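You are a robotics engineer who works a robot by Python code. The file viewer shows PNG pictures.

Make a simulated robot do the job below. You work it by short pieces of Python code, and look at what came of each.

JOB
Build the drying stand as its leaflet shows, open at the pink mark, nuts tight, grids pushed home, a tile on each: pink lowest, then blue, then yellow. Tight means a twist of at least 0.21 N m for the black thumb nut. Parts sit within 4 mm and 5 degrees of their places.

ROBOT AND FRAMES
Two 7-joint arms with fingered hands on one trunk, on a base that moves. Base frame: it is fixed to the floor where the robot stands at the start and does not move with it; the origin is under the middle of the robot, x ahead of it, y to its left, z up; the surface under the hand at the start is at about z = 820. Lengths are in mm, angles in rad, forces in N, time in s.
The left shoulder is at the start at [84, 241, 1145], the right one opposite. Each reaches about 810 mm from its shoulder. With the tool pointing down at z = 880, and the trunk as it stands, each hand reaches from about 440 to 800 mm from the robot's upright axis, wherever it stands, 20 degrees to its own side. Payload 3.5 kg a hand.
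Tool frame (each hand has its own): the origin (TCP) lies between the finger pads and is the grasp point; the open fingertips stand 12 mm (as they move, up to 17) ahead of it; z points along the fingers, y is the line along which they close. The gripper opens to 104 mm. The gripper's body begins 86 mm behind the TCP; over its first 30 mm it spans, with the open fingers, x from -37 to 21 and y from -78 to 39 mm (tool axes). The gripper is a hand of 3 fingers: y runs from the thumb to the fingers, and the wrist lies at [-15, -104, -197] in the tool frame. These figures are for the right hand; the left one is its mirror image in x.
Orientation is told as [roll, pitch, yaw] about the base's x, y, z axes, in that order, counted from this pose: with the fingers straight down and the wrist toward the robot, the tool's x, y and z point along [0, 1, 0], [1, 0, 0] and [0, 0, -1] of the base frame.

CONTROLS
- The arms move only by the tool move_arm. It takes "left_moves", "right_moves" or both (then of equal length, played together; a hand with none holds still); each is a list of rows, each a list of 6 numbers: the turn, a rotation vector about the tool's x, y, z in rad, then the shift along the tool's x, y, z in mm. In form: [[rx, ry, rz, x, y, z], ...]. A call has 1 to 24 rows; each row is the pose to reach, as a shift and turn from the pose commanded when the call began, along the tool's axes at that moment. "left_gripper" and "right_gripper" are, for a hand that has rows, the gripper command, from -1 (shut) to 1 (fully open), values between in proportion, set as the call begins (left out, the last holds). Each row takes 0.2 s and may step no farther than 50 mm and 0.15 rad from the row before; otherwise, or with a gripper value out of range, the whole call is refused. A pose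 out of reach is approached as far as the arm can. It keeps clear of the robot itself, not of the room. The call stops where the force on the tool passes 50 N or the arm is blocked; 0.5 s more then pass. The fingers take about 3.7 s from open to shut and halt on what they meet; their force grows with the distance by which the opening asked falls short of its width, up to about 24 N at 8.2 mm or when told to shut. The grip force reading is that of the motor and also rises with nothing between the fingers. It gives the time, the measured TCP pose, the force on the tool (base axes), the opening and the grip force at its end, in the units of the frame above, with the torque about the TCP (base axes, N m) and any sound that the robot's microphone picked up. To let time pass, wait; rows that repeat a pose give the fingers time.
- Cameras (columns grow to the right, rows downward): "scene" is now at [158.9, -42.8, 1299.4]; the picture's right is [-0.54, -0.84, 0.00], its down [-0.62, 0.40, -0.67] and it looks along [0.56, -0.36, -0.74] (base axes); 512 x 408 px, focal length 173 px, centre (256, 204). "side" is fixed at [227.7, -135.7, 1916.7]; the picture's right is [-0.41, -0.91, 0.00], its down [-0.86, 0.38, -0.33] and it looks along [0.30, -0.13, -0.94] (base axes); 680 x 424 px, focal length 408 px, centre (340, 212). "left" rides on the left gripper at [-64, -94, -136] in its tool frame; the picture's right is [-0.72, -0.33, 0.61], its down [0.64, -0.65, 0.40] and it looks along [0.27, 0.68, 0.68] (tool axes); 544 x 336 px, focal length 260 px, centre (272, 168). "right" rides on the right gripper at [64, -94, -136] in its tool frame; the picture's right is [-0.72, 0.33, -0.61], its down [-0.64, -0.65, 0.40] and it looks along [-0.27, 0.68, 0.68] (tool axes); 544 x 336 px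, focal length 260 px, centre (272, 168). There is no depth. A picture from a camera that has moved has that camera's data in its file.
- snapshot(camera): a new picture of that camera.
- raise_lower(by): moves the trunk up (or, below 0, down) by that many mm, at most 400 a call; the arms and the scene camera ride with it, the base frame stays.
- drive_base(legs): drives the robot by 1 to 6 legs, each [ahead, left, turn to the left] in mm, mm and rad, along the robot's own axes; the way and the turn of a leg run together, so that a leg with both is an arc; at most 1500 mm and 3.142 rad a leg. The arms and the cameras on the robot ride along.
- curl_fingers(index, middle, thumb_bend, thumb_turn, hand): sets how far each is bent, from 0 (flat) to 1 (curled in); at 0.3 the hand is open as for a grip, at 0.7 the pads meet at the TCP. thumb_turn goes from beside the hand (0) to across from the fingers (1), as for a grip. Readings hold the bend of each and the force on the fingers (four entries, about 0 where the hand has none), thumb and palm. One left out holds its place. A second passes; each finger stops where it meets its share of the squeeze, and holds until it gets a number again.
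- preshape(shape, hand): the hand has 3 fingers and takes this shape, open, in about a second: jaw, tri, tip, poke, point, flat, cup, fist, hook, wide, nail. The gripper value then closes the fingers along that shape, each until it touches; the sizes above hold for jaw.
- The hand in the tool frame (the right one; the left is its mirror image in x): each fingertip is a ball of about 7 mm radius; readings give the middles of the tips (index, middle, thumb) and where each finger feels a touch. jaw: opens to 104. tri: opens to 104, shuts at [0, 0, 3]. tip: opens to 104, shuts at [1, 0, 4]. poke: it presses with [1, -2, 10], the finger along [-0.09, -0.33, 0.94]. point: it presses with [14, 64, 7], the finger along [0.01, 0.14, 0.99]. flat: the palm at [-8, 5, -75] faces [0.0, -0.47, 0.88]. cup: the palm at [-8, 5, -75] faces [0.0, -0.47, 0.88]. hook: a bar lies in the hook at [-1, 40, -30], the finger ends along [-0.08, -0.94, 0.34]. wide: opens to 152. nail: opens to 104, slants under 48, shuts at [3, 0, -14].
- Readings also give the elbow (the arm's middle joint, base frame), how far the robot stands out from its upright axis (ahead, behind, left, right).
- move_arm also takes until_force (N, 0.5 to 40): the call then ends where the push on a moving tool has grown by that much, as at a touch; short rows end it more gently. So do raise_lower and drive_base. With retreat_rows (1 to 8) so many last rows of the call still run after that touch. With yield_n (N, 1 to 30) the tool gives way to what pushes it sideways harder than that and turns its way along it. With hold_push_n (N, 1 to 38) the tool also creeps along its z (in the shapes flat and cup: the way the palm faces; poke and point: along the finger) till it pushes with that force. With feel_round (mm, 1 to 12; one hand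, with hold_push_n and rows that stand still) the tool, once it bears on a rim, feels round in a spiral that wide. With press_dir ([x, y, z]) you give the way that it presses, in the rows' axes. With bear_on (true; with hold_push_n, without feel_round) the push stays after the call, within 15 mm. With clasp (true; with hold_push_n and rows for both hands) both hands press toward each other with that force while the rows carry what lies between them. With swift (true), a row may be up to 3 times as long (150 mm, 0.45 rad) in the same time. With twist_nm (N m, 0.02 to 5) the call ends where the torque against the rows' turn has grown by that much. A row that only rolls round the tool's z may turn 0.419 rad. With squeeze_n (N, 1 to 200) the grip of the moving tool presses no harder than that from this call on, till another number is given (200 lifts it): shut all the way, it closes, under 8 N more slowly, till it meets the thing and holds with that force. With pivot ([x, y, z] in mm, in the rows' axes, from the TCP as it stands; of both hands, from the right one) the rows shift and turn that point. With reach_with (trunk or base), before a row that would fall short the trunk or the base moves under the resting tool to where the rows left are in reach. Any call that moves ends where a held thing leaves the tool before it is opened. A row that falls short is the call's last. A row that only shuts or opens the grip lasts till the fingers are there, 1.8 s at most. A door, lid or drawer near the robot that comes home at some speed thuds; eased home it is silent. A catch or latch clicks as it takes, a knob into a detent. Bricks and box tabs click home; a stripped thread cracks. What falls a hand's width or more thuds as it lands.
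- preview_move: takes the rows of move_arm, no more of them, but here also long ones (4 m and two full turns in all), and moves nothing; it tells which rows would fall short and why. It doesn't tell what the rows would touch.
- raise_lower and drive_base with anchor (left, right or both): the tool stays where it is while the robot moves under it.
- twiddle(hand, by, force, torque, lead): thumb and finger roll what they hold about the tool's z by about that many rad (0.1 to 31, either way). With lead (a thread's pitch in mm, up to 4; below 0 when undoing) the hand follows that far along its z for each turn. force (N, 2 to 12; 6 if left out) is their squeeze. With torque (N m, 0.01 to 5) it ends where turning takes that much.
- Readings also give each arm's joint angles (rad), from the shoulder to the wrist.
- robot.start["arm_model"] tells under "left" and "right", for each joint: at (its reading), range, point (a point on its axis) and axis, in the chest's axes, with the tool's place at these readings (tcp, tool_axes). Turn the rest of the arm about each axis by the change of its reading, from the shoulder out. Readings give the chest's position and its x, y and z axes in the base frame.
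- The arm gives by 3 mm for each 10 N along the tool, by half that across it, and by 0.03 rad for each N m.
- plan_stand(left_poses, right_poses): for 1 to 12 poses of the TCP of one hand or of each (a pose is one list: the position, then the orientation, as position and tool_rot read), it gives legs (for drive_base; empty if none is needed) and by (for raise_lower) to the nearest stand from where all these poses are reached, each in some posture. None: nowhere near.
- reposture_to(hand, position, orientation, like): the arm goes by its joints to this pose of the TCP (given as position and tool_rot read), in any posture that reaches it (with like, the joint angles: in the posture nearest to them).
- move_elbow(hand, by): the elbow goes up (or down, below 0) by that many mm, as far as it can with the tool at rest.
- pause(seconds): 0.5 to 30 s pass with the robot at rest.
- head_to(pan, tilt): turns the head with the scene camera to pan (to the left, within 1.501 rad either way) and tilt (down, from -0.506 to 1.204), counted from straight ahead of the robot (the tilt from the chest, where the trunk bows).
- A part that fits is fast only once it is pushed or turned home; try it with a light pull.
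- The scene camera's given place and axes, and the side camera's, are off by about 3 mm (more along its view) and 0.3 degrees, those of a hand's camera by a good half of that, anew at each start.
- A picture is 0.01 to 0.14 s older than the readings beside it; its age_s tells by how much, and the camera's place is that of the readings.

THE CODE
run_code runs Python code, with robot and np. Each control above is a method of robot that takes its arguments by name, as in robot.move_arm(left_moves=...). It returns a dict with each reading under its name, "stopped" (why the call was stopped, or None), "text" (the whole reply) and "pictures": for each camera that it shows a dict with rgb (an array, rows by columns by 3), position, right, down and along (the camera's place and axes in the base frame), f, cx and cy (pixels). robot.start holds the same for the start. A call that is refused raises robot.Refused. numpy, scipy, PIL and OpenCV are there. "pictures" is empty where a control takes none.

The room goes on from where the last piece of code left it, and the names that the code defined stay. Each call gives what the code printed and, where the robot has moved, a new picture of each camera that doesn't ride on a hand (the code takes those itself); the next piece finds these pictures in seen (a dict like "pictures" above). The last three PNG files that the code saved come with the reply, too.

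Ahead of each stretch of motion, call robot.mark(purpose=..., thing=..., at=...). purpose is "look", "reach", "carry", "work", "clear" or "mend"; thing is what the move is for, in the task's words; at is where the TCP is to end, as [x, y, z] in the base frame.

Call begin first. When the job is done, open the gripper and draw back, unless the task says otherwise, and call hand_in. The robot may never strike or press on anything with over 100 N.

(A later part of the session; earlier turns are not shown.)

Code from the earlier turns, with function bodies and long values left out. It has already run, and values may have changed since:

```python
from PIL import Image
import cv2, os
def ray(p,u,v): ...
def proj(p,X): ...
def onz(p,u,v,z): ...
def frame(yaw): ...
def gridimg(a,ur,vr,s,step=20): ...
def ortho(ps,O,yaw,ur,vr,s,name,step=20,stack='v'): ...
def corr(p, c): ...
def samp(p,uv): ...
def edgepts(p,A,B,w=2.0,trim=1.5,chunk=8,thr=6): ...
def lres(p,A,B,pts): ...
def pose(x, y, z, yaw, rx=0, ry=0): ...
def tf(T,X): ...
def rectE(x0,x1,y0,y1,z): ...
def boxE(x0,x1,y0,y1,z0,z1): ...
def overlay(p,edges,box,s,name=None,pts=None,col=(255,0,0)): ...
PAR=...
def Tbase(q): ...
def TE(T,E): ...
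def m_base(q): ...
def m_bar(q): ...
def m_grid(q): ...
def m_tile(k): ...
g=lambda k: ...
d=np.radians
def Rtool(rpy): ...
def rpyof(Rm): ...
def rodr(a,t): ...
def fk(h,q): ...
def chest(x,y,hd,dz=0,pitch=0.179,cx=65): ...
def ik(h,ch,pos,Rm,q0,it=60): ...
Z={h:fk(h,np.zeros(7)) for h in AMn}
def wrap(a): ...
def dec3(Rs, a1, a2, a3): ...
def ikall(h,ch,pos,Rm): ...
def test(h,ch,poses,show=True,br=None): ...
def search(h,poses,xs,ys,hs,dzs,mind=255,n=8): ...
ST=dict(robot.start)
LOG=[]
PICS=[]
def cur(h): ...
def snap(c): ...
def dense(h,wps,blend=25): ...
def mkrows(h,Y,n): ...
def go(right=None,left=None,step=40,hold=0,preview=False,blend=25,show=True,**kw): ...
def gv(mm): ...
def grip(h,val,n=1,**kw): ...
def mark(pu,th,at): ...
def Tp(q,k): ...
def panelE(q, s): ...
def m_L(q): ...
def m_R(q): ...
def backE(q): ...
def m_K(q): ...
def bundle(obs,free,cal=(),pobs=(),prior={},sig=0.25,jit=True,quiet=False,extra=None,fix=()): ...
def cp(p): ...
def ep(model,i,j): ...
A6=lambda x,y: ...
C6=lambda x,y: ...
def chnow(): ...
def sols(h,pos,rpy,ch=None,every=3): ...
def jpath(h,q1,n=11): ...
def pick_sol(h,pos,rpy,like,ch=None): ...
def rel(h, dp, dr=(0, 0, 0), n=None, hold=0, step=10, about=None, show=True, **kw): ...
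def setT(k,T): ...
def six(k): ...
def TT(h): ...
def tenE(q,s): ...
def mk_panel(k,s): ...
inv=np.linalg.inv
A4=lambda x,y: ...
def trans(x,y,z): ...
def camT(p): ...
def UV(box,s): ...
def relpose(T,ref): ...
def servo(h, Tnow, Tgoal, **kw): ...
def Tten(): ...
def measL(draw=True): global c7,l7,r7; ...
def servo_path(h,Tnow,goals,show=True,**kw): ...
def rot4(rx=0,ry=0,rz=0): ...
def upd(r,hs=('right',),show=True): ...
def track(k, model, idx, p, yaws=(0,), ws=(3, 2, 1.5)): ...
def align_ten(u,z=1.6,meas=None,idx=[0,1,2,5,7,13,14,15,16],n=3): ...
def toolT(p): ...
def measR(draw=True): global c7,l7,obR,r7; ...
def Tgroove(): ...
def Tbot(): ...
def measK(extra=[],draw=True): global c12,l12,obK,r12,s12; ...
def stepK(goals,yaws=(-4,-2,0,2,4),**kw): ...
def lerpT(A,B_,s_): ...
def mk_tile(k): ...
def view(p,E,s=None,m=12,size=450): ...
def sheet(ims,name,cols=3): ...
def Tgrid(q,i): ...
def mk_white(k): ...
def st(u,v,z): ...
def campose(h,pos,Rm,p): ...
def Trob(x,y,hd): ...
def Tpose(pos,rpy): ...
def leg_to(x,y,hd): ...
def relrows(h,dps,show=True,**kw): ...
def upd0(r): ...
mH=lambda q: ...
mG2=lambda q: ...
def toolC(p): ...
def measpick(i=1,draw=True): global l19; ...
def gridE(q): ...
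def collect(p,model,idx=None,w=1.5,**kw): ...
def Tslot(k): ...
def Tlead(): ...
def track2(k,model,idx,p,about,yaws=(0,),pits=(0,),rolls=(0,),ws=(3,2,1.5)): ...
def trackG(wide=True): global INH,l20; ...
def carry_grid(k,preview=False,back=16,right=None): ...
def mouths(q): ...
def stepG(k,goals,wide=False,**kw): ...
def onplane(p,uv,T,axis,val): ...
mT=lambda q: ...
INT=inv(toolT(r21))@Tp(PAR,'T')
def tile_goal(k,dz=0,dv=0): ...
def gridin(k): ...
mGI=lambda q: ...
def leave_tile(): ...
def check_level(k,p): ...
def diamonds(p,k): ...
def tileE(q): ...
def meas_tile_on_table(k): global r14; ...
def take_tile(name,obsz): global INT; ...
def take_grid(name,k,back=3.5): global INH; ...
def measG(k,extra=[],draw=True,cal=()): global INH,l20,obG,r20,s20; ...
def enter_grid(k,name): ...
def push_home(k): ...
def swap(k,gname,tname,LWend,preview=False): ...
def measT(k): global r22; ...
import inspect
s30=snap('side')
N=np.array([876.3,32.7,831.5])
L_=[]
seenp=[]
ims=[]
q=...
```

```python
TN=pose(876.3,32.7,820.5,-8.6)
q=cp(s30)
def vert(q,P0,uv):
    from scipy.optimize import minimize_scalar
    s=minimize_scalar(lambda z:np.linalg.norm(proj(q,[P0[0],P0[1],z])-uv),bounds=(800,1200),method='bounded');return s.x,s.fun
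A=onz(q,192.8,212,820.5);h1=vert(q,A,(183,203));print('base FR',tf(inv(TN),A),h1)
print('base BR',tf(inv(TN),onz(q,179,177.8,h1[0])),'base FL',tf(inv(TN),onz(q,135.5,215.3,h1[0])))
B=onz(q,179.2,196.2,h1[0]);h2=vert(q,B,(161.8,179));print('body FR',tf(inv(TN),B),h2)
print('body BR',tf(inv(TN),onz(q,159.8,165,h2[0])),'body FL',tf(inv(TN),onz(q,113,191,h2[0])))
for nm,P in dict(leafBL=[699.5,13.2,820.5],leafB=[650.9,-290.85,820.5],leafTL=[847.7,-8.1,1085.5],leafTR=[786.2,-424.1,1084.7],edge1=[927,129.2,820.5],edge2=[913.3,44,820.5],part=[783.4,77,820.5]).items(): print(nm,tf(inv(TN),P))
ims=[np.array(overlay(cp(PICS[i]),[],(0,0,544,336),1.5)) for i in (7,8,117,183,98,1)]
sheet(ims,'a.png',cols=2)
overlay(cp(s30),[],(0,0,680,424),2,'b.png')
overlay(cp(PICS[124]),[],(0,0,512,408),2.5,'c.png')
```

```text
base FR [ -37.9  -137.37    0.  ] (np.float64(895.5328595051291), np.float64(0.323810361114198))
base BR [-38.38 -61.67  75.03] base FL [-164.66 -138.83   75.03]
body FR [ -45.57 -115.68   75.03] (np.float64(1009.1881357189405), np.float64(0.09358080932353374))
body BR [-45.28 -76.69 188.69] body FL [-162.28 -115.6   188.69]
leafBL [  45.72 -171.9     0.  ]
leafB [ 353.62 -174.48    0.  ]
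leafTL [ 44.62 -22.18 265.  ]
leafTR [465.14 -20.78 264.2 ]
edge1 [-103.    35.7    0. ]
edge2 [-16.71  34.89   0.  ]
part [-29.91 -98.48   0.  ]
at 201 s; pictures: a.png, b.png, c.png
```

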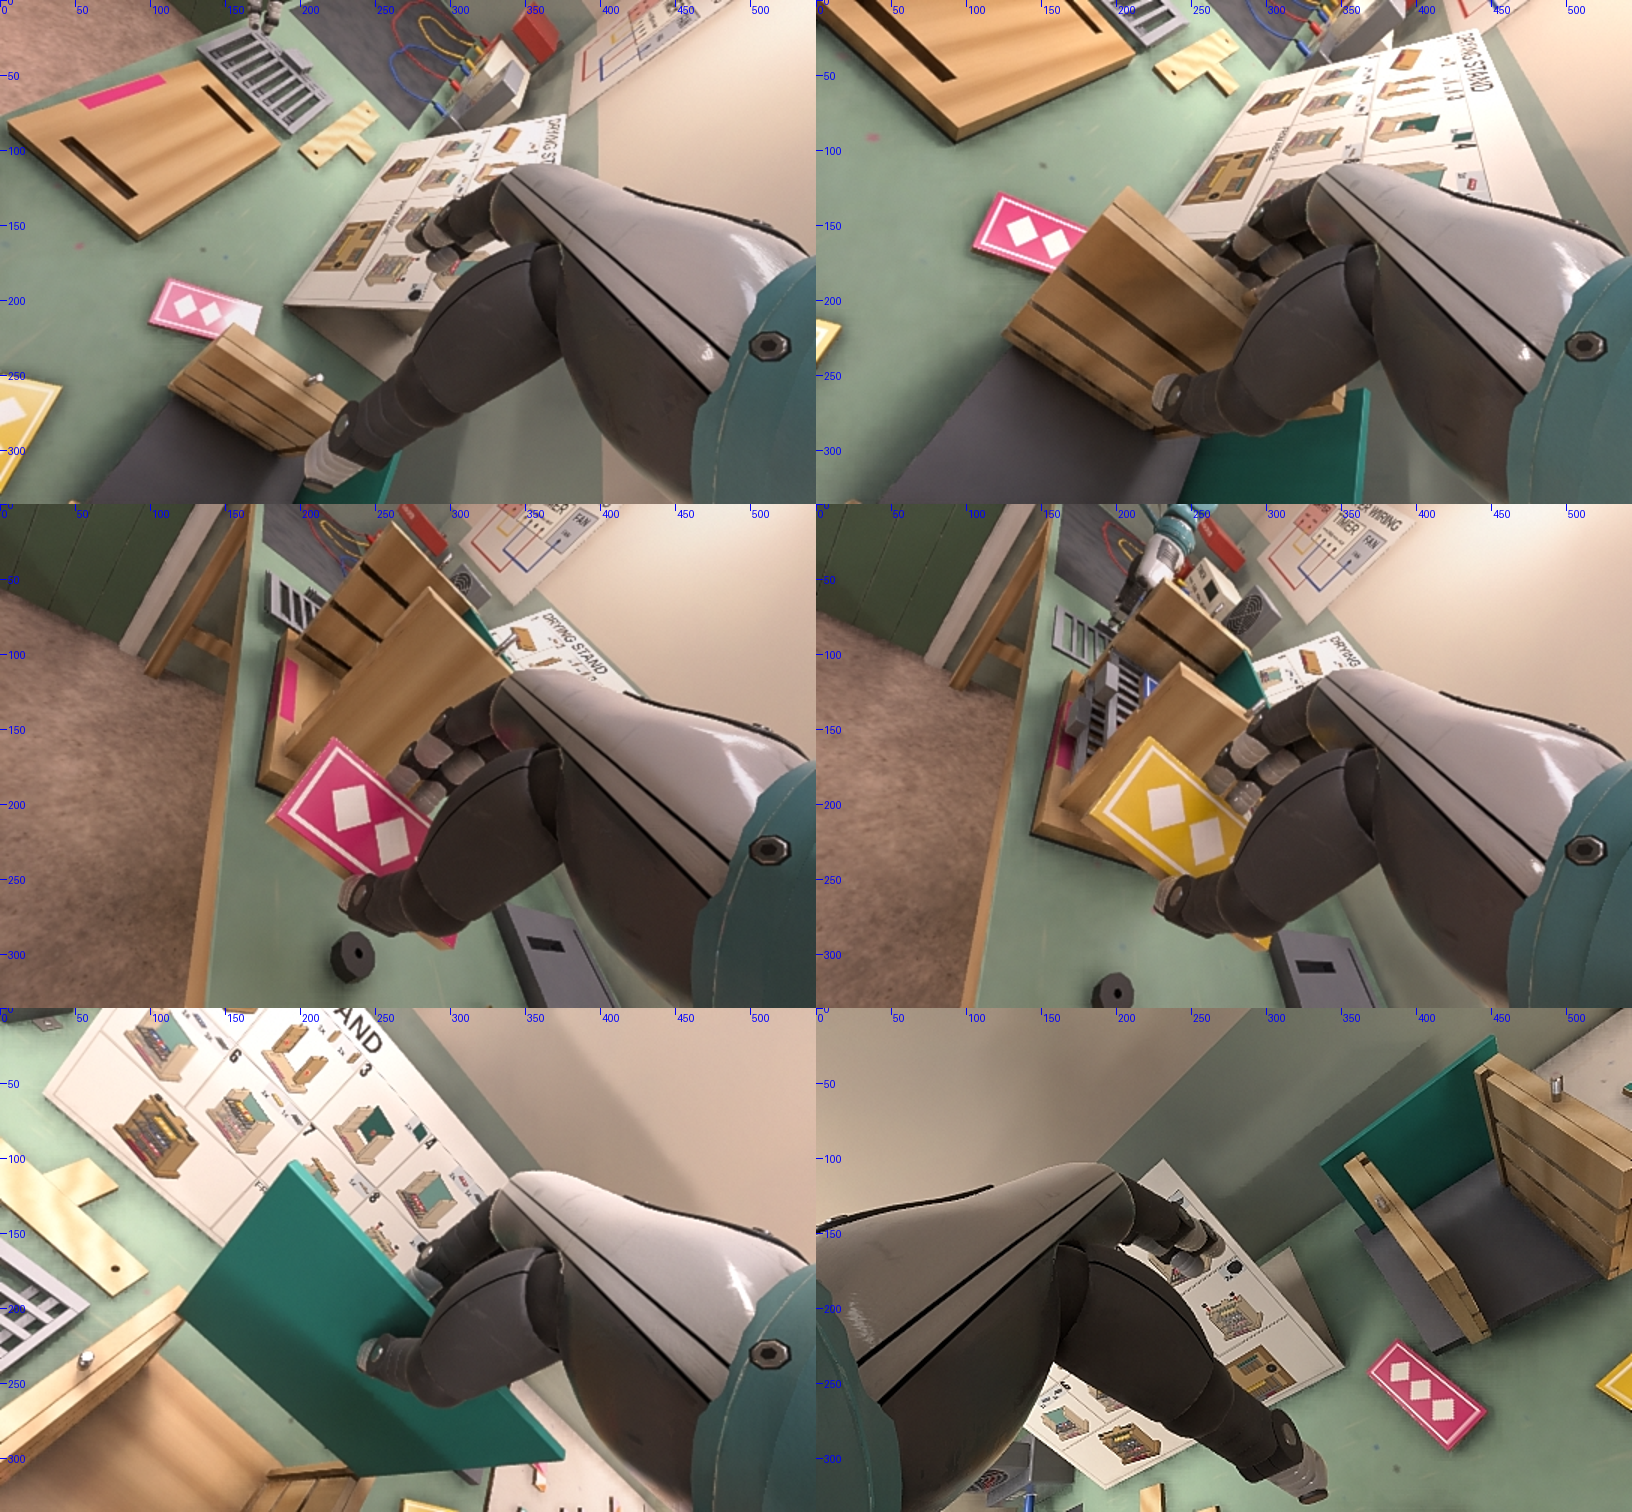

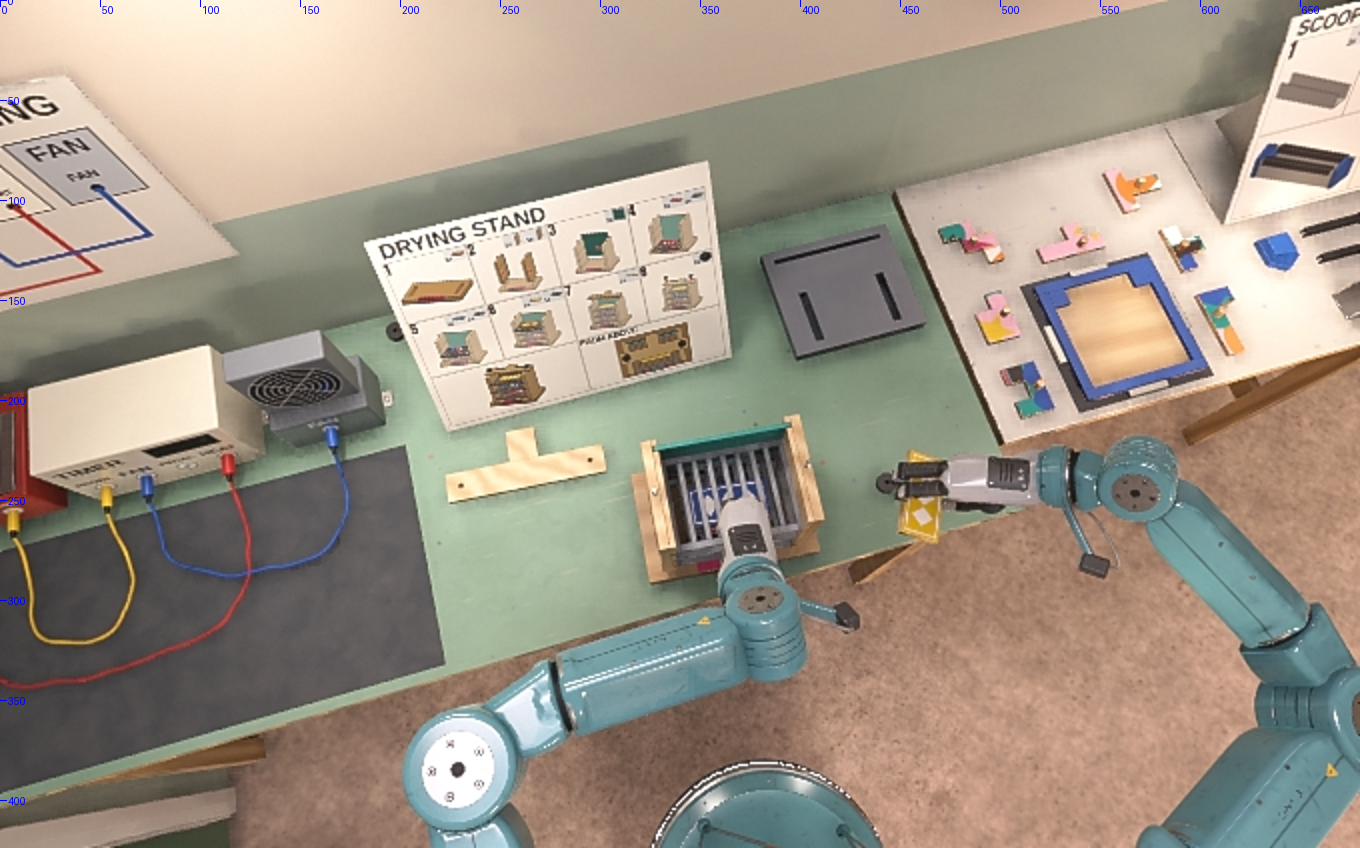

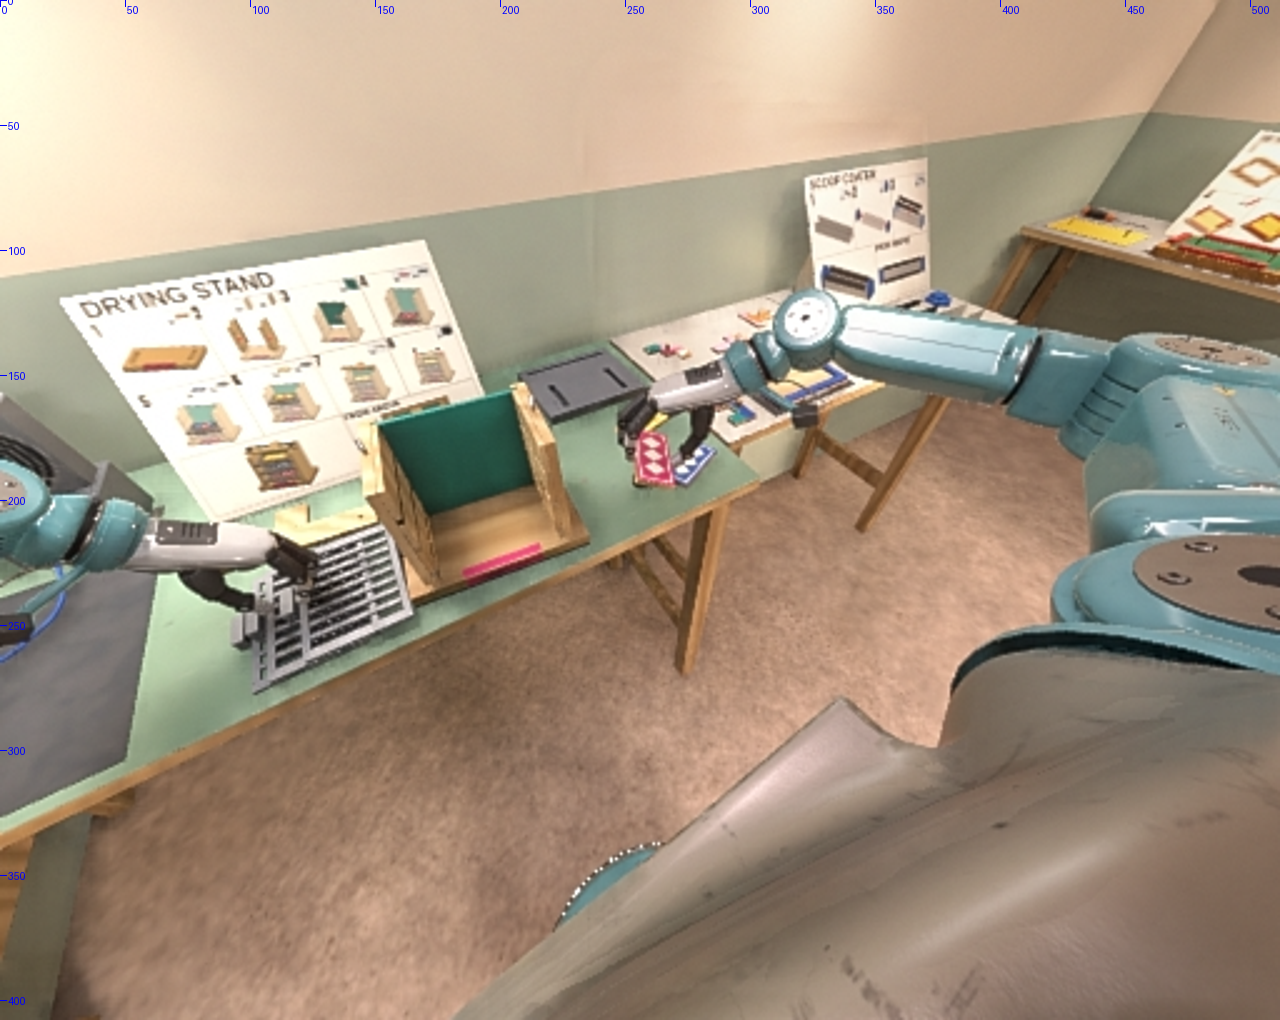

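```python
def planeof(q,a,b):
    o,d1=ray(q,*a);_,d2=ray(q,*b);n=np.cross(d1,d2);return n/np.linalg.norm(n),o
n1,o1=planeof(cp(s30),(108,112),(588,0));n2,o2=planeof(cp(PICS[124]),(0,110.5),(458,45))
for xx in(0,500):
    X=np.linalg.solve([n1,n2,TN[:3,0]],[n1@o1,n2@o2,TN[:3,0]@TN[:3,3]+xx]);print('paint line',tf(inv(TN),X))
TB=pose(PAR['tx'],PAR['ty'],PAR['tz'],PAR['tyaw'])
print('tongue end',tf(inv(TN),tf(TB,[0,65,0])))
LP=[[*tf(TB,[0,22.5,4]),0,0,d(-12.3)],[*tf(TB,[-40,0,4]),0,0,d(-12.3)],[*st(0,22.5,1045),0,0,d(-13.6)],[*st(-40,0,1045),0,0,d(-13.6)],[*tf(TN,[0,-58,0]),d(5),0,d(-8.6)],[*tf(TN,[0,-200,0]),0,0,d(-20)],[*st(-90,0,1035),0,0,d(-50)]]
RP=[[376.8,-513.7,825,0,0,0],[*st(90,0,1035),0,0,d(0)],[*st(90,0,1035),0,0,d(30)]]
for b in[(-147.7,-147,-.1,0),(25,-41,-.4,0),(0,-60,-.5,0),(25,-41,-.4,100)]:
    print(b);test('left',chest(*b),LP);test('right',chest(*b),RP)
```

```text
paint line [  0.    37.44 280.13]
paint line [500.    40.82 279.61]
tongue end [ 144.48 -199.38    7.68]
(-147.7, -147, -0.1, 0)
[616 -71 832] [  0   0 -12] D=580 | q6<0 psi 4..144 best 20 mg 0.35 q[ 0.3 -0.9  0.1] | q6>0 psi 40..144 best 104 mg 0.15 q[-1.6  0.7 -2.8]
[603 -27 832] [  0   0 -12] D=560 | q6<0 psi 4..144 best 80 mg 0.73 q[ 1.1 -0.8  0.4] | q6>0 psi 32..144 best 116 mg 0.37 q[-1.5  0.6 -2.6]
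[ 451 -297 1045] [  0   0 -14] D=530 | q6<0 psi 32..148 best 104 mg 0.31 q[ 1.2 -1.3  1.1] | q6>0 psi 44..148 best 104 mg 0.31 q[-1.9  1.3 -2.1]
[ 439 -253 1045] [  0   0 -14] D=493 | q6<0 psi 20..148 best 104 mg 0.48 q[ 1.2 -1.4  1.2] | q6>0 psi 40..148 best 104 mg 0.48 q[-1.9  1.4 -2. ]
[819.   41.4 820.5   0.1   0.   -0.2] out of reach
[678.5  62.6 820.5   0.    0.   -0.3] out of reach
[ 451 -204 1035] [  0   0 -50] D=486 | q6<0 psi 4..148 best 96 mg 0.73 q[ 1.5 -1.1  0.3] | q6>0 psi 4..136 best 100 mg 0.18 q[-1.6  1.  -2.8]
[ 377 -514  825] [0 0 0] D=403 | q6<0 psi 4..148 best 48 mg 0.70 q[ 0.7 -1.3  0.4] | q6>0 psi 4..148 best 100 mg 0.60 q[-2.3  0.8 -2.2]
[ 408 -379 1035] [0 0 0] D=401 | q6<0 psi 32..140 best 96 mg 0.69 q[ 1.3 -1.3  1. ] | q6>0 psi 32..140 best 96 mg 0.69 q[-1.9  1.3 -2.1]
[ 408 -379 1035] [ 0  0 30] D=425 | q6<0 psi 12..132 best 84 mg 0.81 q[ 1.5 -1.2  0.3] | q6>0 psi 12..124 best 92 mg 0.16 q[-1.6  1.  -2.8]
(25, -41, -0.4, 0)
[616 -71 832] [  0   0 -12] D=386 | q6<0 psi 4..136 best 80 mg 0.62 q[ 0.6 -1.4  1.3] | q6>0 psi 48..136 best 108 mg 0.47 q[-2.4  1.1 -1.5]
[603 -27 832] [  0   0 -12] D=356 | q6<0 psi 4..136 best 64 mg 0.48 q[ 0.5 -1.5  1.1] | q6>0 psi 44..136 best 108 mg 0.42 q[-2.4  1.1 -1.5]
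[ 451 -297 1045] [  0   0 -14] D=445 | q6<0 psi 84..148 best 116 mg 0.39 q[ 1.3 -1.6  1.8] | q6>0 psi 84..148 best 116 mg 0.39 q[-1.8  1.6 -1.4]
[ 439 -253 1045] [  0   0 -14] D=401 | q6<0 psi 92..148 best 128 mg 0.48 q[ 1.5 -1.5  1.9] | q6>0 psi 92..148 best 128 mg 0.48 q[-1.7  1.5 -1.3]
[819  41 820] [ 5  0 -9] D=542 | q6<0 psi 4..136 best 56 mg 0.92 q[ 0.6 -1.1  0.5] | q6>0 psi 32..136 best 104 mg 0.68 q[-2.   0.8 -2.3]
[679  63 820] [  0   0 -20] D=410 | q6<0 psi 4..148 best 52 mg 0.73 q[ 0.6 -1.3  0.5] | q6>0 psi 24..148 best 100 mg 0.56 q[-2.3  0.8 -2.1]
[ 451 -204 1035] [  0   0 -50] D=340 | q6<0 psi 56..148 best 88 mg 0.42 q[ 1.2 -1.5  1.1] | q6>0 psi 56..148 best 88 mg 0.42 q[-2.   1.5 -2. ]
[ 377 -514  825] [0 0 0] D=372 | q6<0 psi 4..148 best 32 mg 0.56 q[ 0.8 -1.4 -0.1] | q6>0 psi 4..136 best 100 mg 0.48 q[-2.1  0.6 -2.5]
[ 408 -379 1035] [0 0 0] D=323 | q6<0 psi 40..136 best 64 mg 0.35 q[ 1.2 -1.7  0.8] | q6>0 psi 40..136 best 64 mg 0.35 q[-2.   1.7 -2.4]
[ 408 -379 1035] [ 0  0 30] D=360 | q6<0 psi 28..136 best 60 mg 0.50 q[ 1.5 -1.5  0.1] | q6>0 psi 68..136 best 132 mg 0.09 q[-0.7  0.5  2.8]
(0, -60, -0.5, 0)
[616 -71 832] [  0   0 -12] D=376 | q6<0 psi 4..140 best 68 mg 0.57 q[ 0.5 -1.4  1.1] | q6>0 psi 40..140 best 108 mg 0.46 q[-2.4  1.1 -1.5]
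[603 -27 832] [  0   0 -12] D=349 | q6<0 psi 4..148 best 48 mg 0.46 q[ 0.4 -1.5  0.8] | q6>0 psi 36..148 best 104 mg 0.40 q[-2.5  1.1 -1.6]
[ 451 -297 1045] [  0   0 -14] D=415 | q6<0 psi 84..148 best 128 mg 0.57 q[ 1.5 -1.4  1.8] | q6>0 psi 84..148 best 128 mg 0.57 q[-1.7  1.4 -1.3]
[ 439 -253 1045] [  0   0 -14] D=371 | q6<0 psi 92..148 best 128 mg 0.55 q[ 1.5 -1.4  1.9] | q6>0 psi 92..148 best 128 mg 0.55 q[-1.7  1.4 -1.2]
[819  41 820] [ 5  0 -9] D=543 | q6<0 psi 4..136 best 40 mg 0.90 q[ 0.5 -1.1  0.3] | q6>0 psi 24..136 best 108 mg 0.60 q[-1.9  0.7 -2.4]
[679  63 820] [  0   0 -20] D=416 | q6<0 psi 4..148 best 48 mg 0.76 q[ 0.7 -1.2  0.4] | q6>0 psi 4..148 best 100 mg 0.62 q[-2.2  0.7 -2.2]
[ 451 -204 1035] [  0   0 -50] D=317 | q6<0 psi 52..148 best 76 mg 0.32 q[ 1.1 -1.7  1. ] | q6>0 psi 52..148 best 76 mg 0.32 q[-2.   1.7 -2.1]
[ 377 -514  825] [0 0 0] D=400 | q6<0 psi 4..140 best 44 mg 0.69 q[ 0.8 -1.3  0.1] | q6>0 psi 4..140 best 104 mg 0.56 q[-2.1  0.6 -2.4]
[ 408 -379 1035] [0 0 0] D=365 | q6<0 psi 36..148 best 80 mg 0.53 q[ 1.2 -1.4  0.8] | q6>0 psi 36..148 best 80 mg 0.53 q[-1.9  1.4 -2.3]
[ 408 -379 1035] [ 0  0 30] D=399 | q6<0 psi 24..144 best 76 mg 0.68 q[ 1.5 -1.3  0.1] | q6>0 psi 128..144 best 136 mg 0.14 q[-0.7  0.5  2.8]
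(25, -41, -0.4, 100)
[616 -71 832] [  0   0 -12] D=426 | q6<0 psi 4..136 best 84 mg 0.81 q[ 0.4 -1.2  1.4] | q6>0 psi 64..136 best 120 mg 0.30 q[-2.6  0.9 -1.2]
[603 -27 832] [  0   0 -12] D=399 | q6<0 psi 4..132 best 44 mg 0.68 q[ 0.2 -1.3  0.8] | q6>0 psi 64..132 best 120 mg 0.20 q[-2.7  0.9 -1.2]
[ 451 -297 1045] [  0   0 -14] D=435 | q6<0 psi 68..148 best 108 mg 0.38 q[ 1.1 -1.6  1.9] | q6>0 psi 68..148 best 108 mg 0.38 q[-2.1  1.6 -1.3]
[ 439 -253 1045] [  0   0 -14] D=389 | q6<0 psi 80..148 best 120 mg 0.46 q[ 1.2 -1.5  2. ] | q6>0 psi 80..148 best 120 mg 0.46 q[-2.   1.5 -1.1]
[819  41 820] [ 5  0 -9] D=573 | q6<0 psi 4..144 best 4 mg 0.53 q[-0.  -0.8  0.1] | q6>0 psi 32..144 best 104 mg 0.53 q[-1.9  0.6 -2.5]
[679  63 820] [  0   0 -20] D=451 | q6<0 psi 4..132 best 44 mg 0.94 q[ 0.5 -1.   0.4] | q6>0 psi 28..132 best 92 mg 0.35 q[-2.5  0.7 -2.1]
[ 451 -204 1035] [  0   0 -50] D=329 | q6<0 psi 20..148 best 72 mg 0.37 q[ 0.8 -1.6  1. ] | q6>0 psi 28..148 best 72 mg 0.37 q[-2.4  1.6 -2.1]
[ 377 -514  825] [0 0 0] D=416 | q6<0 psi 4..148 best 24 mg 0.76 q[ 0.6 -1.2 -0.3] | q6>0 psi 4..148 best 100 mg 0.48 q[-2.4  0.5 -2.4]
[ 408 -379 1035] [0 0 0] D=311 | q6<0 psi 16..136 best 48 mg 0.30 q[ 0.8 -1.7  0.5] | q6>0 psi 20..136 best 48 mg 0.30 q[-2.4  1.7 -2.6]
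[ 408 -379 1035] [ 0  0 30] D=349 | q6<0 psi 12..140 best 48 mg 0.46 q[ 1.2 -1.5 -0. ] | q6>0 psi 12..140 best 20 mg 0.10 q[-2.2  1.9  2.9]
at 201 s; pictures: none, as the robot has not moved
```

```python
LP=[[*tf(TB,[0,22.5,4]),0,0,d(-12.3)],[*st(0,22.5,1045),0,0,d(-13.6)],[*st(0,22.5,1014),0,0,d(-13.6)],[*tf(TN,[0,-62,0]),d(5),0,d(-8.6)],[*tf(TN,[0,-200,0]),0,0,d(-20)],[*st(-90,0,1025),0,0,d(-50)],[*st(-90,0,1025),0,0,d(-25)]]
RP=[[376.8,-513.7,825,0,0,0],[*st(90,0,1025),0,0,d(0)],[*st(90,0,1025),0,0,d(30)]]
res=[]
for x in(-60,-30,0,30):
  for y in(-150,-110,-70,-30,10):
    for hd in(-.2,-.3,-.4,-.5,-.6):
        ch=chest(x,y,hd);Sh=ch[0]+ch[1]@Z['left'][2][1];D_=np.linalg.norm(np.array(LP[3][:3])+Rtool(LP[3][3:])@[15,-104,-197]-Sh)
        if D_>565: continue
        a=test('left',ch,LP,False,'q6<0');b=test('right',ch,RP,False,'q6<0');m=np.r_[a,b];res.append((round(m.min(),2),x,y,hd,int(D_),int(m.argmin())))
res.sort(reverse=True)
for r_ in res[:12]: print(r_)
for h in('left','right'):
    A=np.array([[l[h+'_finger_gap']]+list(np.ravel(l[h+'_fingertips'])) for l in LOG if l.get(h+'_shape')=='jaw' and l[h+'_grasp_force']<1])
    A=np.unique(A,axis=0)
    for lo,hi in((15,30),(30,50),(50,70),(70,95),(95,110)):
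        m=(A[:,0]>lo)&(A[:,0]<=hi)
        if m.any(): print(h,m.sum(),A[m].mean(0).round(1))
```

```text
(np.float64(0.51), -30, 10, -0.6, 560, 5)
(np.float64(0.43), 0, 10, -0.6, 532, 5)
(np.float64(0.4), 0, -30, -0.5, 543, 5)
(np.float64(0.38), 0, 10, -0.5, 551, 1)
(np.float64(0.38), 0, -30, -0.4, 564, 1)
(np.float64(0.38), 0, -70, -0.4, 558, 5)
(np.float64(0.38), -30, -30, -0.6, 554, 5)
(np.float64(0.36), 30, 10, -0.6, 503, 5)
(np.float64(0.35), 30, 10, -0.5, 523, 1)
(np.float64(0.33), 30, -30, -0.4, 535, 8)
(np.float64(0.33), 30, -30, -0.5, 515, 5)
(np.float64(0.3), 0, -30, -0.6, 525, 5)
left 7 [ 21.4  -6.1  17.9   4.4  10.7  17.9   3.8   0.2 -19.    3.1]
left 2 [ 33.7  -6.2  23.9   3.9  11.1  24.5   4.    0.1 -25.4   3.9]
left 1 [103.7  -5.2  57.9   3.1  10.7  58.9   4.    1.  -59.    2.2]
right 1 [ 27.3   6.4  20.6   3.8 -12.   20.9   4.1  -0.1 -21.9   3.7]
right 5 [ 44.6   5.8  29.    4.6 -10.9  29.8   4.   -0.2 -30.2   2.7]
right 10 [ 58.5   6.   36.1   3.9 -11.1  36.3   4.    0.  -38.2   3. ]
right 2 [103.4   5.8  57.5   3.4 -11.1  58.5   4.4   0.5 -58.8   1.9]
at 201 s; pictures: none, as the robot has not moved
```

```python
B2=(0,-30,-.5)
MB=Trob(*B2)@inv(Trob(*ST['robot x, y, heading']))
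pl=tf(inv(MB),tf(TB,[-10,-15,90]));print(pl,tf(inv(Tbase(PAR)),pl),leg_to(*B2))
for f_ in (0,.25,.5,.75,1):
    lg=np.array(leg_to(*B2))*f_;th=lg[2]
    V_=np.eye(2) if abs(th)<1e-6 else np.array([[np.sin(th),-(1-np.cos(th))],[1-np.cos(th),np.sin(th)]])/th
    Mf=Trob(*ST['robot x, y, heading'])@Trob(*(V_@lg[:2]),th)@inv(Trob(*ST['robot x, y, heading']))
    print(f_,tf(inv(Tbase(PAR)),tf(Mf,pl)).round(),tf(inv(Tbase(PAR)),tf(Mf,st(-3,-25,1050))).round())
LWend=[(pl,[0,0,d(-20)])]
swap('g1','top grid','yellow tile',LWend,preview=True)
```

```text
[396.78  58.23 918.18] [-332.44 -114.     76.9 ] [107.64836612268465, 156.1682667345858, -0.4]
0 [-332. -114.   77.] [ -3. -25. 209.]
0.25 [-324.  -60.   77.] [ 13.  -5. 209.]
0.5 [-310.   -8.   77.] [ 30.  14. 209.]
0.75 [-291.   43.   77.] [ 50.  31. 209.]
1 [-267.   92.   77.] [ 71.  46. 209.]
0.0 [  3. -69. 130.] [217. -59. 154.]
0.2 [ -21. -150.  168.] [224. -48. 205.]
0.4 [ -83. -158.  146.] [182. -52. 213.]
0.6 [-145. -164.  124.] [136. -58. 217.]
0.8 [-237. -141.  100.] [ 42. -36. 219.]
1.0 [-332. -114.   77.] [ -3.  -8. 144.]
['every row is in reach', 'left fingertips at the last pose, as now bent (base frame): [[404.0, 51.0, 917.0], [410.0, 67.0, 918.0], [385.0, 64.0, 918.0]]']
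at 201 s; pictures: scene, side
```

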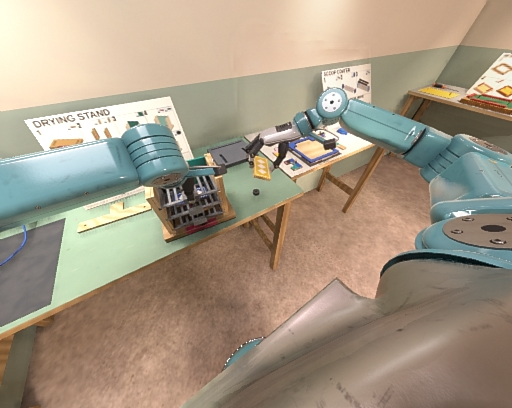

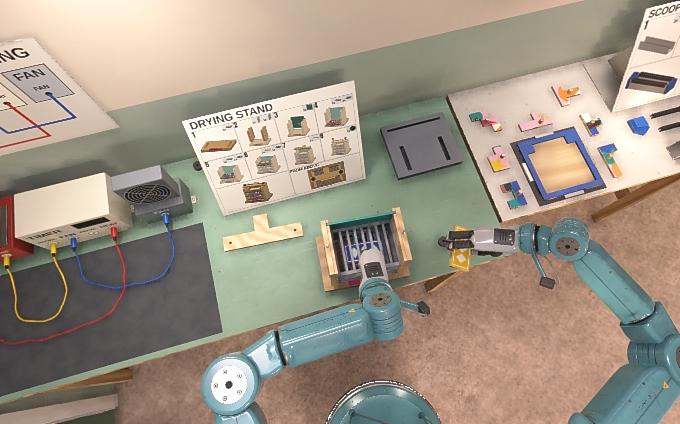

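```python
p0,Rc=cur('left');z=p0[2]+36
LW=[(p0+[0,0,36],None),(st(-20,-140,z),None),(st(-150,-155,(z+918)/2),[0,0,d(-14)]),(pl,[0,0,d(0)])]
Tg=tile_goal('g1',14,-3)@rot4(rx=4.5)@inv(INT);q0,_=cur('right')
RW=[([q0[0]+10,q0[1]-10,1050],[0,-.15,d(35)]),(st(120,-60,1060),Tg[:3,:3]),(st(-3,-22,1060),None),(Tg[:3,3],None)]
YL,YR=dense('left',LW,15),dense('right',RW,15)
def handpts(h,y):
    sg=1 if h=='right' else -1;Rm=y[3:].reshape(3,3);return y[:3]+np.array([[0,0,0],[64*sg,-94,-136],[80*sg,-112,-160],[-15*sg,-104,-197],[0,55,-35]])@Rm.T
for s_ in np.linspace(0,1,11):
    a_,b_=YL[int(s_*(len(YL)-1))],YR[int(s_*(len(YR)-1))];print(round(s_,1),np.linalg.norm(handpts('left',a_)[:,None]-handpts('right',b_)[None],axis=2).min().round(),end='; ')
pv=robot.preview_move(left_moves=mkrows('left',YL,22),right_moves=mkrows('right',YR,22))['text'];print(pv.split('\n')[:2])
dmin=min(np.linalg.norm(handpts('left',YL[int(s_*(len(YL)-1))])[:,None]-handpts('right',YR[int(s_*(len(YR)-1))])[None],axis=2).min() for s_ in np.linspace(0,1,30))
if pv.startswith('every') and dmin>90:
    mark('clear','top grid',st(-20,-140,z));grip('left',gv(22))
    mark('carry','yellow tile',(tile_goal('g1')@inv(INT))[:3,3])
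    go(left=LW,right=RW,blend=15,step=28)
    measT('g1')
```

```text
0.0 180.0; 0.1 184.0; 0.2 210.0; 0.3 203.0; 0.4 197.0; 0.5 193.0; 0.6 191.0; 0.7 184.0; 0.8 175.0; 0.9 168.0; 1.0 169.0; ['every row is in reach', 'left fingertips at the last pose, as now bent (base frame): [[406.0, 54.0, 917.0], [406.0, 71.0, 918.0], [384.0, 60.0, 918.0]]']
t 202.4 stopped: None {'left_mean force': [-0.6, 0.01, -0.37], 'right_mean force': [0.08, -0.06, -0.51], 'right_touch': [[5.9, 23.9, 3.7], [-10.7, 22.8, 4.2], [-0.1, -25.4, 3.9]]}
left [362.1, -277.9, 972.0] [  0.    -3.27 -14.32] F [-0.2, 0.5, -0.6] T [-0.01, 0.04, -0.01] gap 21.2 grip 0.0 ff [0.1, 0.0, 0.0, 0.0, 0.0, 0.0] q [ 1.82  0.08 -1.6   1.67  0.94 -1.47  1.48]
t 207.6 stopped: None {'right_touch': [[5.6, 23.7, 4.1], [-10.8, 23.6, 4.2], [-1.0, -26.6, 3.1]]}
right [422.4, -287.1, 983.3] [ -0.69  -5.39 -12.83] F [-0.2, 0.2, -0.7] T [0.0, -0.01, -0.03] gap 44.3 grip 10.1 ff [5.5, 4.6, 0.0, 0.0, 10.3, 0.1] q [ 1.62  0.41 -1.35  1.78  0.75 -1.66  1.36]
left [396.1, 60.0, 920.0] [0.4  0.29 0.  ] F [-0.4, 0.0, -0.5] T [0.01, 0.02, -0.02] gap 21.0 grip 0.1 ff [0.0, 0.0, 0.1, 0.1, 0.0, 0.1] q [ 1.72  1.08 -1.65  2.11  0.9  -1.26  1.26]
tile vs goal (array([-0.06, -3.64, 14.71]), array([ 5.15, -1.16,  1.26])) [-0.67 -0.56 -1.87  0.03 -0.   -0.06]
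at 208 s; pictures: scene, side, a.png
```

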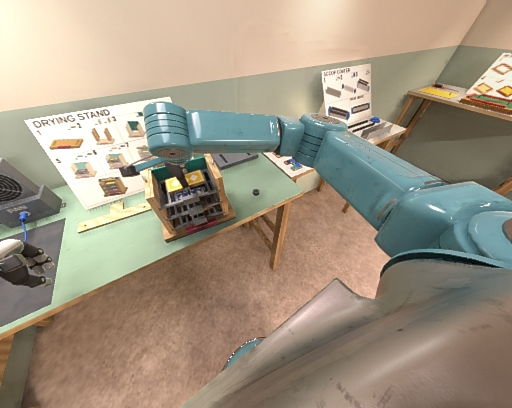

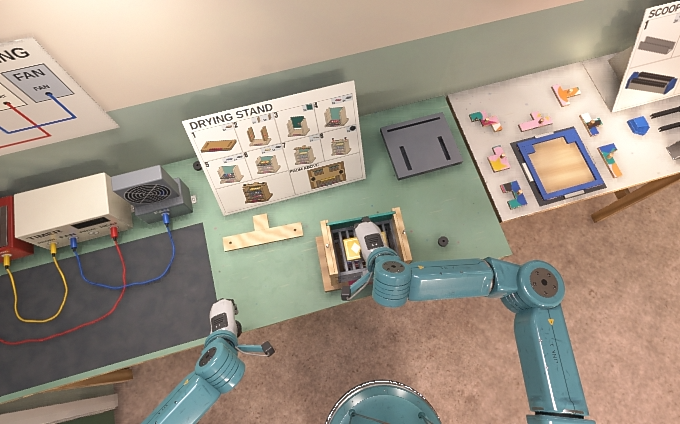

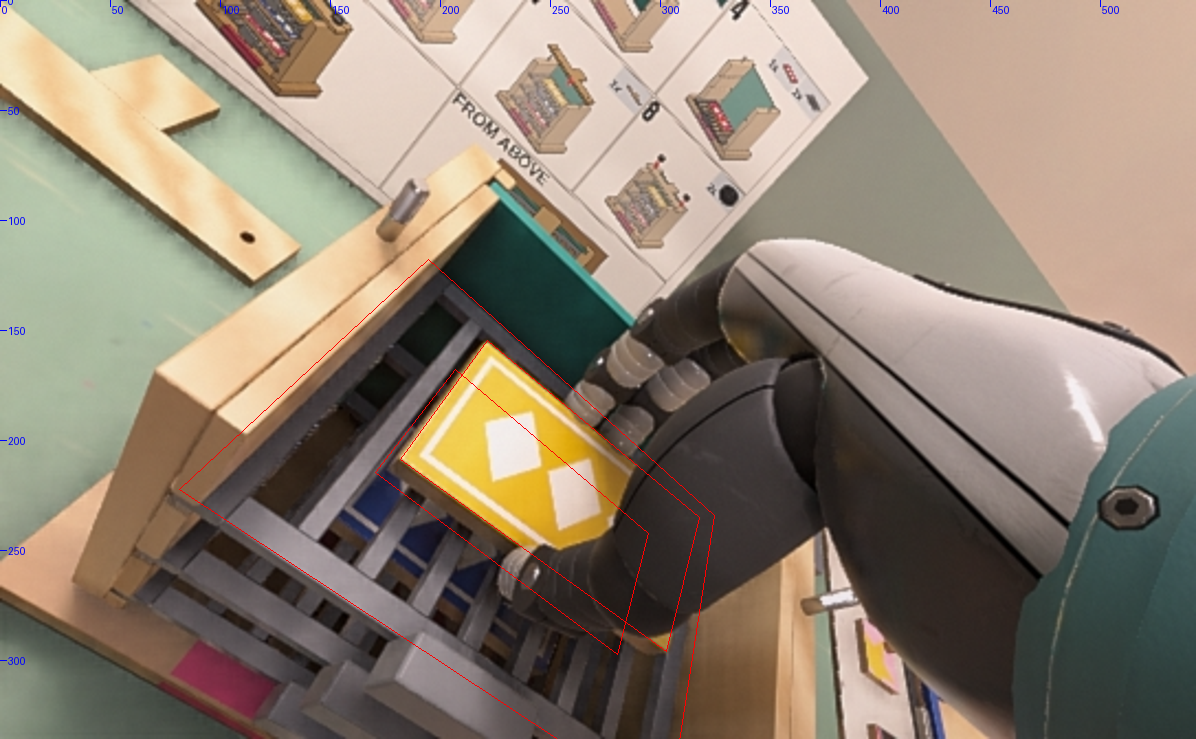

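```python
G_=tile_goal('g1')
r=servo_path('right',Tp(PAR,'T'),[G_@trans(0.3,v,z)@rot4(rx=5.2,rz=.5) for v,z in((-2.3,11.5),(-1.3,8),(-.8,5),(-.8,3),(-.8,1),(-.8,-1))],until_force=2.5)
measT('g1');p_,r_=relpose(Tp(PAR,'T'),G_)
if r['stopped'] and p_[2]<4.2 and np.abs(p_[:2]).max()<2.2:
    mark('clear','yellow tile',st(5,-28,1050))
    r=relrows('right',[[0,0,.6],[0,0,1.2],[0,0,1.2]],right_gripper=gv(52))
    if ST['right_finger_gap']>49.5:
        T0=TT('right');pv=tf(T0,[0,-41,11]);F=pose(*pv,PAR['byaw'])
        servo_path('right',F,[F@trans(0,v,z)@rot4(rx=a_) for v,z,a_ in((-2.5,1.8,0),(-3,4.5,1.5),(-4,12,2),(-8,30,1),(-14,56,-1),(-20,76,-2))])
        p=snap('right');check_level('g1',p)
        overlay(cp(p),mT(PAR)[:4]+mGI(PAR)[:4],(0,0,544,336),2.2,'a.png')
```

```text
t 209.4 stopped: stopped in row 6 (right hand): the force on the tool changed by as much as was asked; the commanded pose now lies on the row's line, as far along as the tool got {'right_touch': [[6.4, 24.0, 3.5], [-11.1, 23.1, 4.3], [-0.6, -26.9, 3.6]]}
right [425.1, -288.8, 973.5] [  0.29  -5.16 -13.81] F [-0.7, 1.0, 1.0] T [0.05, 0.05, 0.02] gap 43.5 grip 10.2 ff [5.7, 4.2, 0.0, 0.0, 10.6, 0.1] q [ 1.6   0.42 -1.35  1.78  0.74 -1.64  1.38]
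tile vs goal (array([-0.2 , -1.68,  4.29]), array([ 5.23,  0.46, -0.54])) [-0.88 -0.24 -1.47  0.04 -0.07  0.2 ]
at 209 s; pictures: scene, side, a.png
```

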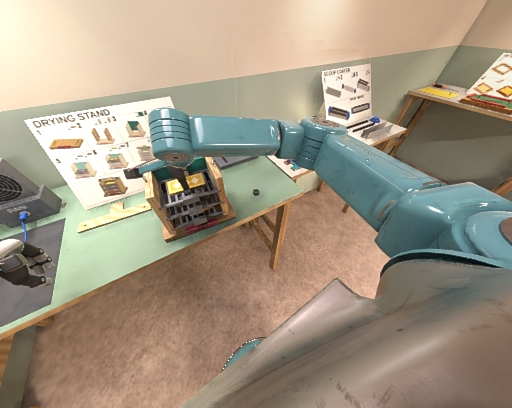

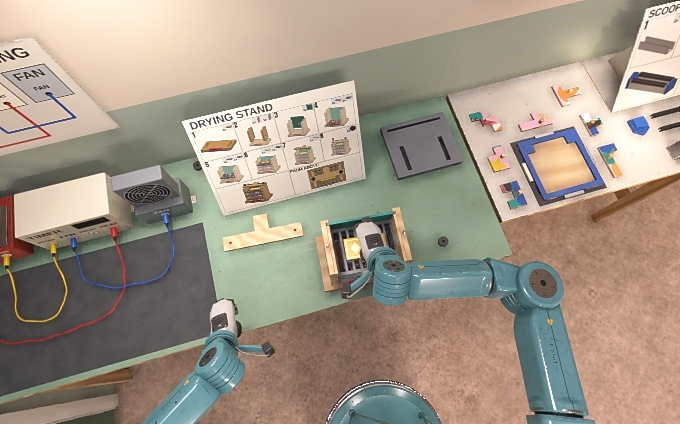

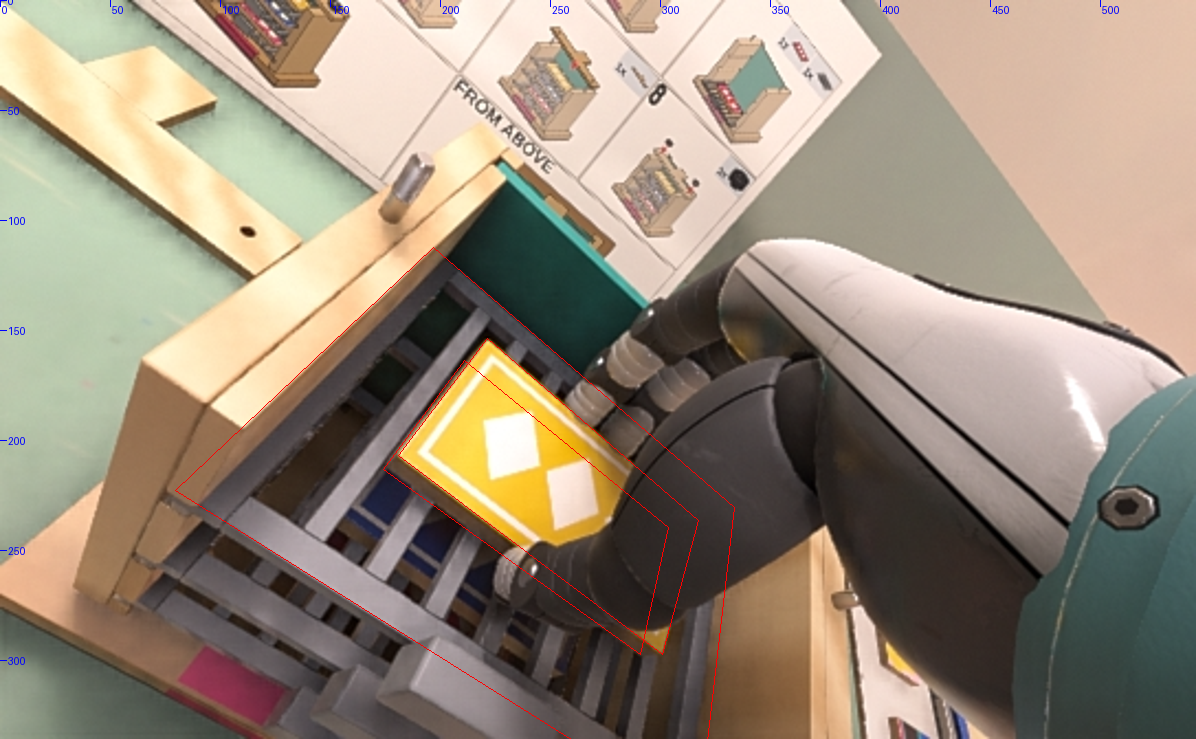

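```python
mark('clear','yellow tile',st(5,-28,1050))
r=relrows('right',[[0,0,0],[0,0,.3],[0,0,.6]],right_gripper=gv(52))
if ST['right_finger_gap']>49.5:
    T0=TT('right');pv=tf(T0,[0,-41,11]);F=pose(*pv,PAR['byaw'])
    servo_path('right',F,[F@trans(0,v,z)@rot4(rx=a_) for v,z,a_ in((-1.5,2,0),(-2,5,1),(-3,13,1.5),(-8,31,1),(-14,57,-1),(-20,78,-2))])
    p=snap('right');check_level('g1',p)
    overlay(cp(p),mT(PAR)[:4]+mGI(PAR)[:4],(0,0,544,336),2.2,'a.png')
```

```text
t 210.7 stopped: None {'right_touch': [None, None, [0.5, -41.0, 11.9]]}
right [425.1, -288.7, 973.7] [  0.34  -5.04 -13.69] F [0.8, 0.7, 1.9] T [0.04, 0.05, 0.03] gap 54.2 grip 0.1 ff [0.0, 0.0, 0.1, 0.0, 1.0, 0.1] q [ 1.6   0.42 -1.35  1.78  0.74 -1.64  1.38]
t 212.6 stopped: None {}
right [405.6, -283.0, 1050.9] [  0.23  -3.27 -13.87] F [0.4, -1.2, -0.3] T [0.0, -0.01, -0.02] gap 52.9 grip 0.1 ff [0.1, 0.0, 0.1, 0.0, 0.0, 0.0] q [ 1.72  0.39 -1.23  1.78  0.89 -1.8   1.33]
grid (array([  0.18,  -6.7 , 117.34]), array([0.  , 0.  , 0.11])) tile (array([ -0.47,  -7.67, 126.92]), array([ 0.  ,  0.  , -0.72])) [-0.84  0.29 -1.89 -0.03  0.12 -0.07]
at 213 s; pictures: scene, side, a.png
```

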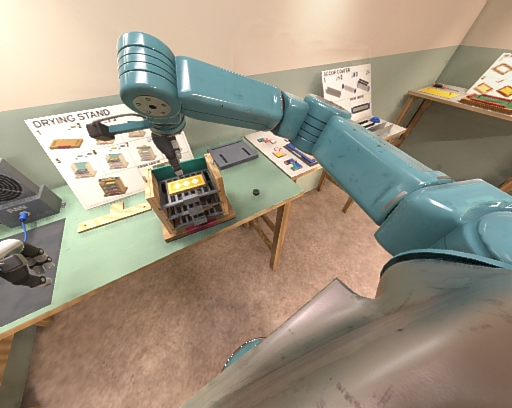

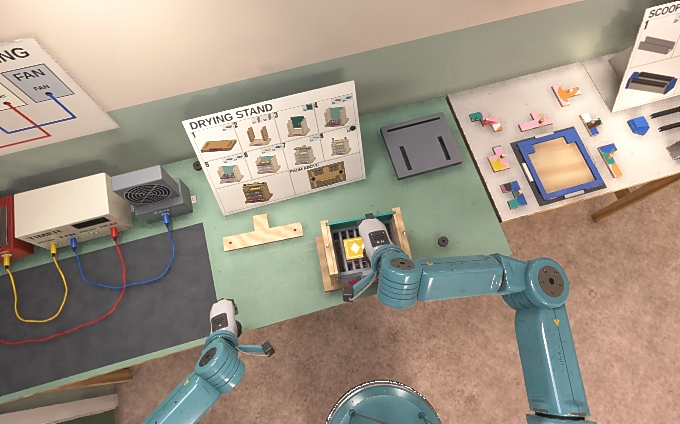

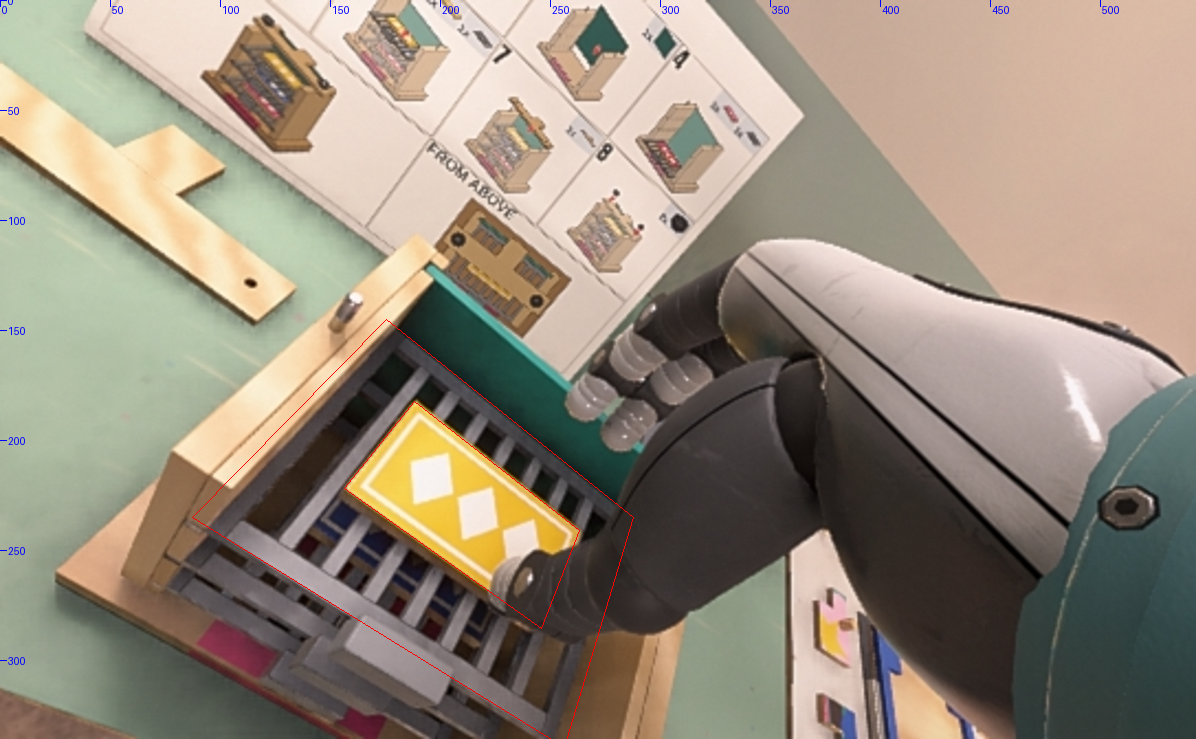

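```python
r30=p
BL=tf(TN,[45.5,-172,0]);TLf=tf(TN,[44.6,-22.2,265]);ex=TN[:3,0];ey=(TLf-BL)/np.linalg.norm(TLf-BL)
def rect_leaf(p,x0,x1,y0,y1,s):
    X,Y=np.meshgrid(np.arange(x0,x1,1/s),np.arange(y1,y0,-1/s));P=BL+X[...,None]*ex+Y[...,None]*ey;q=cp(p);D_=P-q['position']
    z=D_@q['along'];u=q['cx']+q['f']*(D_@q['right'])/z-.5;v=q['cy']+q['f']*(D_@q['down'])/z-.5
    return cv2.remap(np.array(p['rgb'],np.uint8),u.astype(np.float32),v.astype(np.float32),cv2.INTER_LANCZOS4)
Image.fromarray(rect_leaf(r30,20,420,0,190,4)).save('a.png')
ims=[]
for pp in [x for x in PICS if x['cam']=='right'][-3:]+[PICS[i] for i in range(176,183) if PICS[i]['cam']=='right'][:2]+[PICS[203]]:
    q=cp(pp);S_=Tp(PAR,'SL' if pp['cam']=='right' else 'SR');c=proj(q,tf(S_,[0,0,11])).astype(int)
    ims.append(np.array(overlay(q,[],(int(c[0]-25),int(c[1]-25),int(c[0]+25),int(c[1]+25)),9,pts=[proj(q,tf(S_,[0,0,z])) for z in(0,20)])))
sheet(ims,'b.png')
```

```text
at 213 s; pictures: a.png, b.png
```

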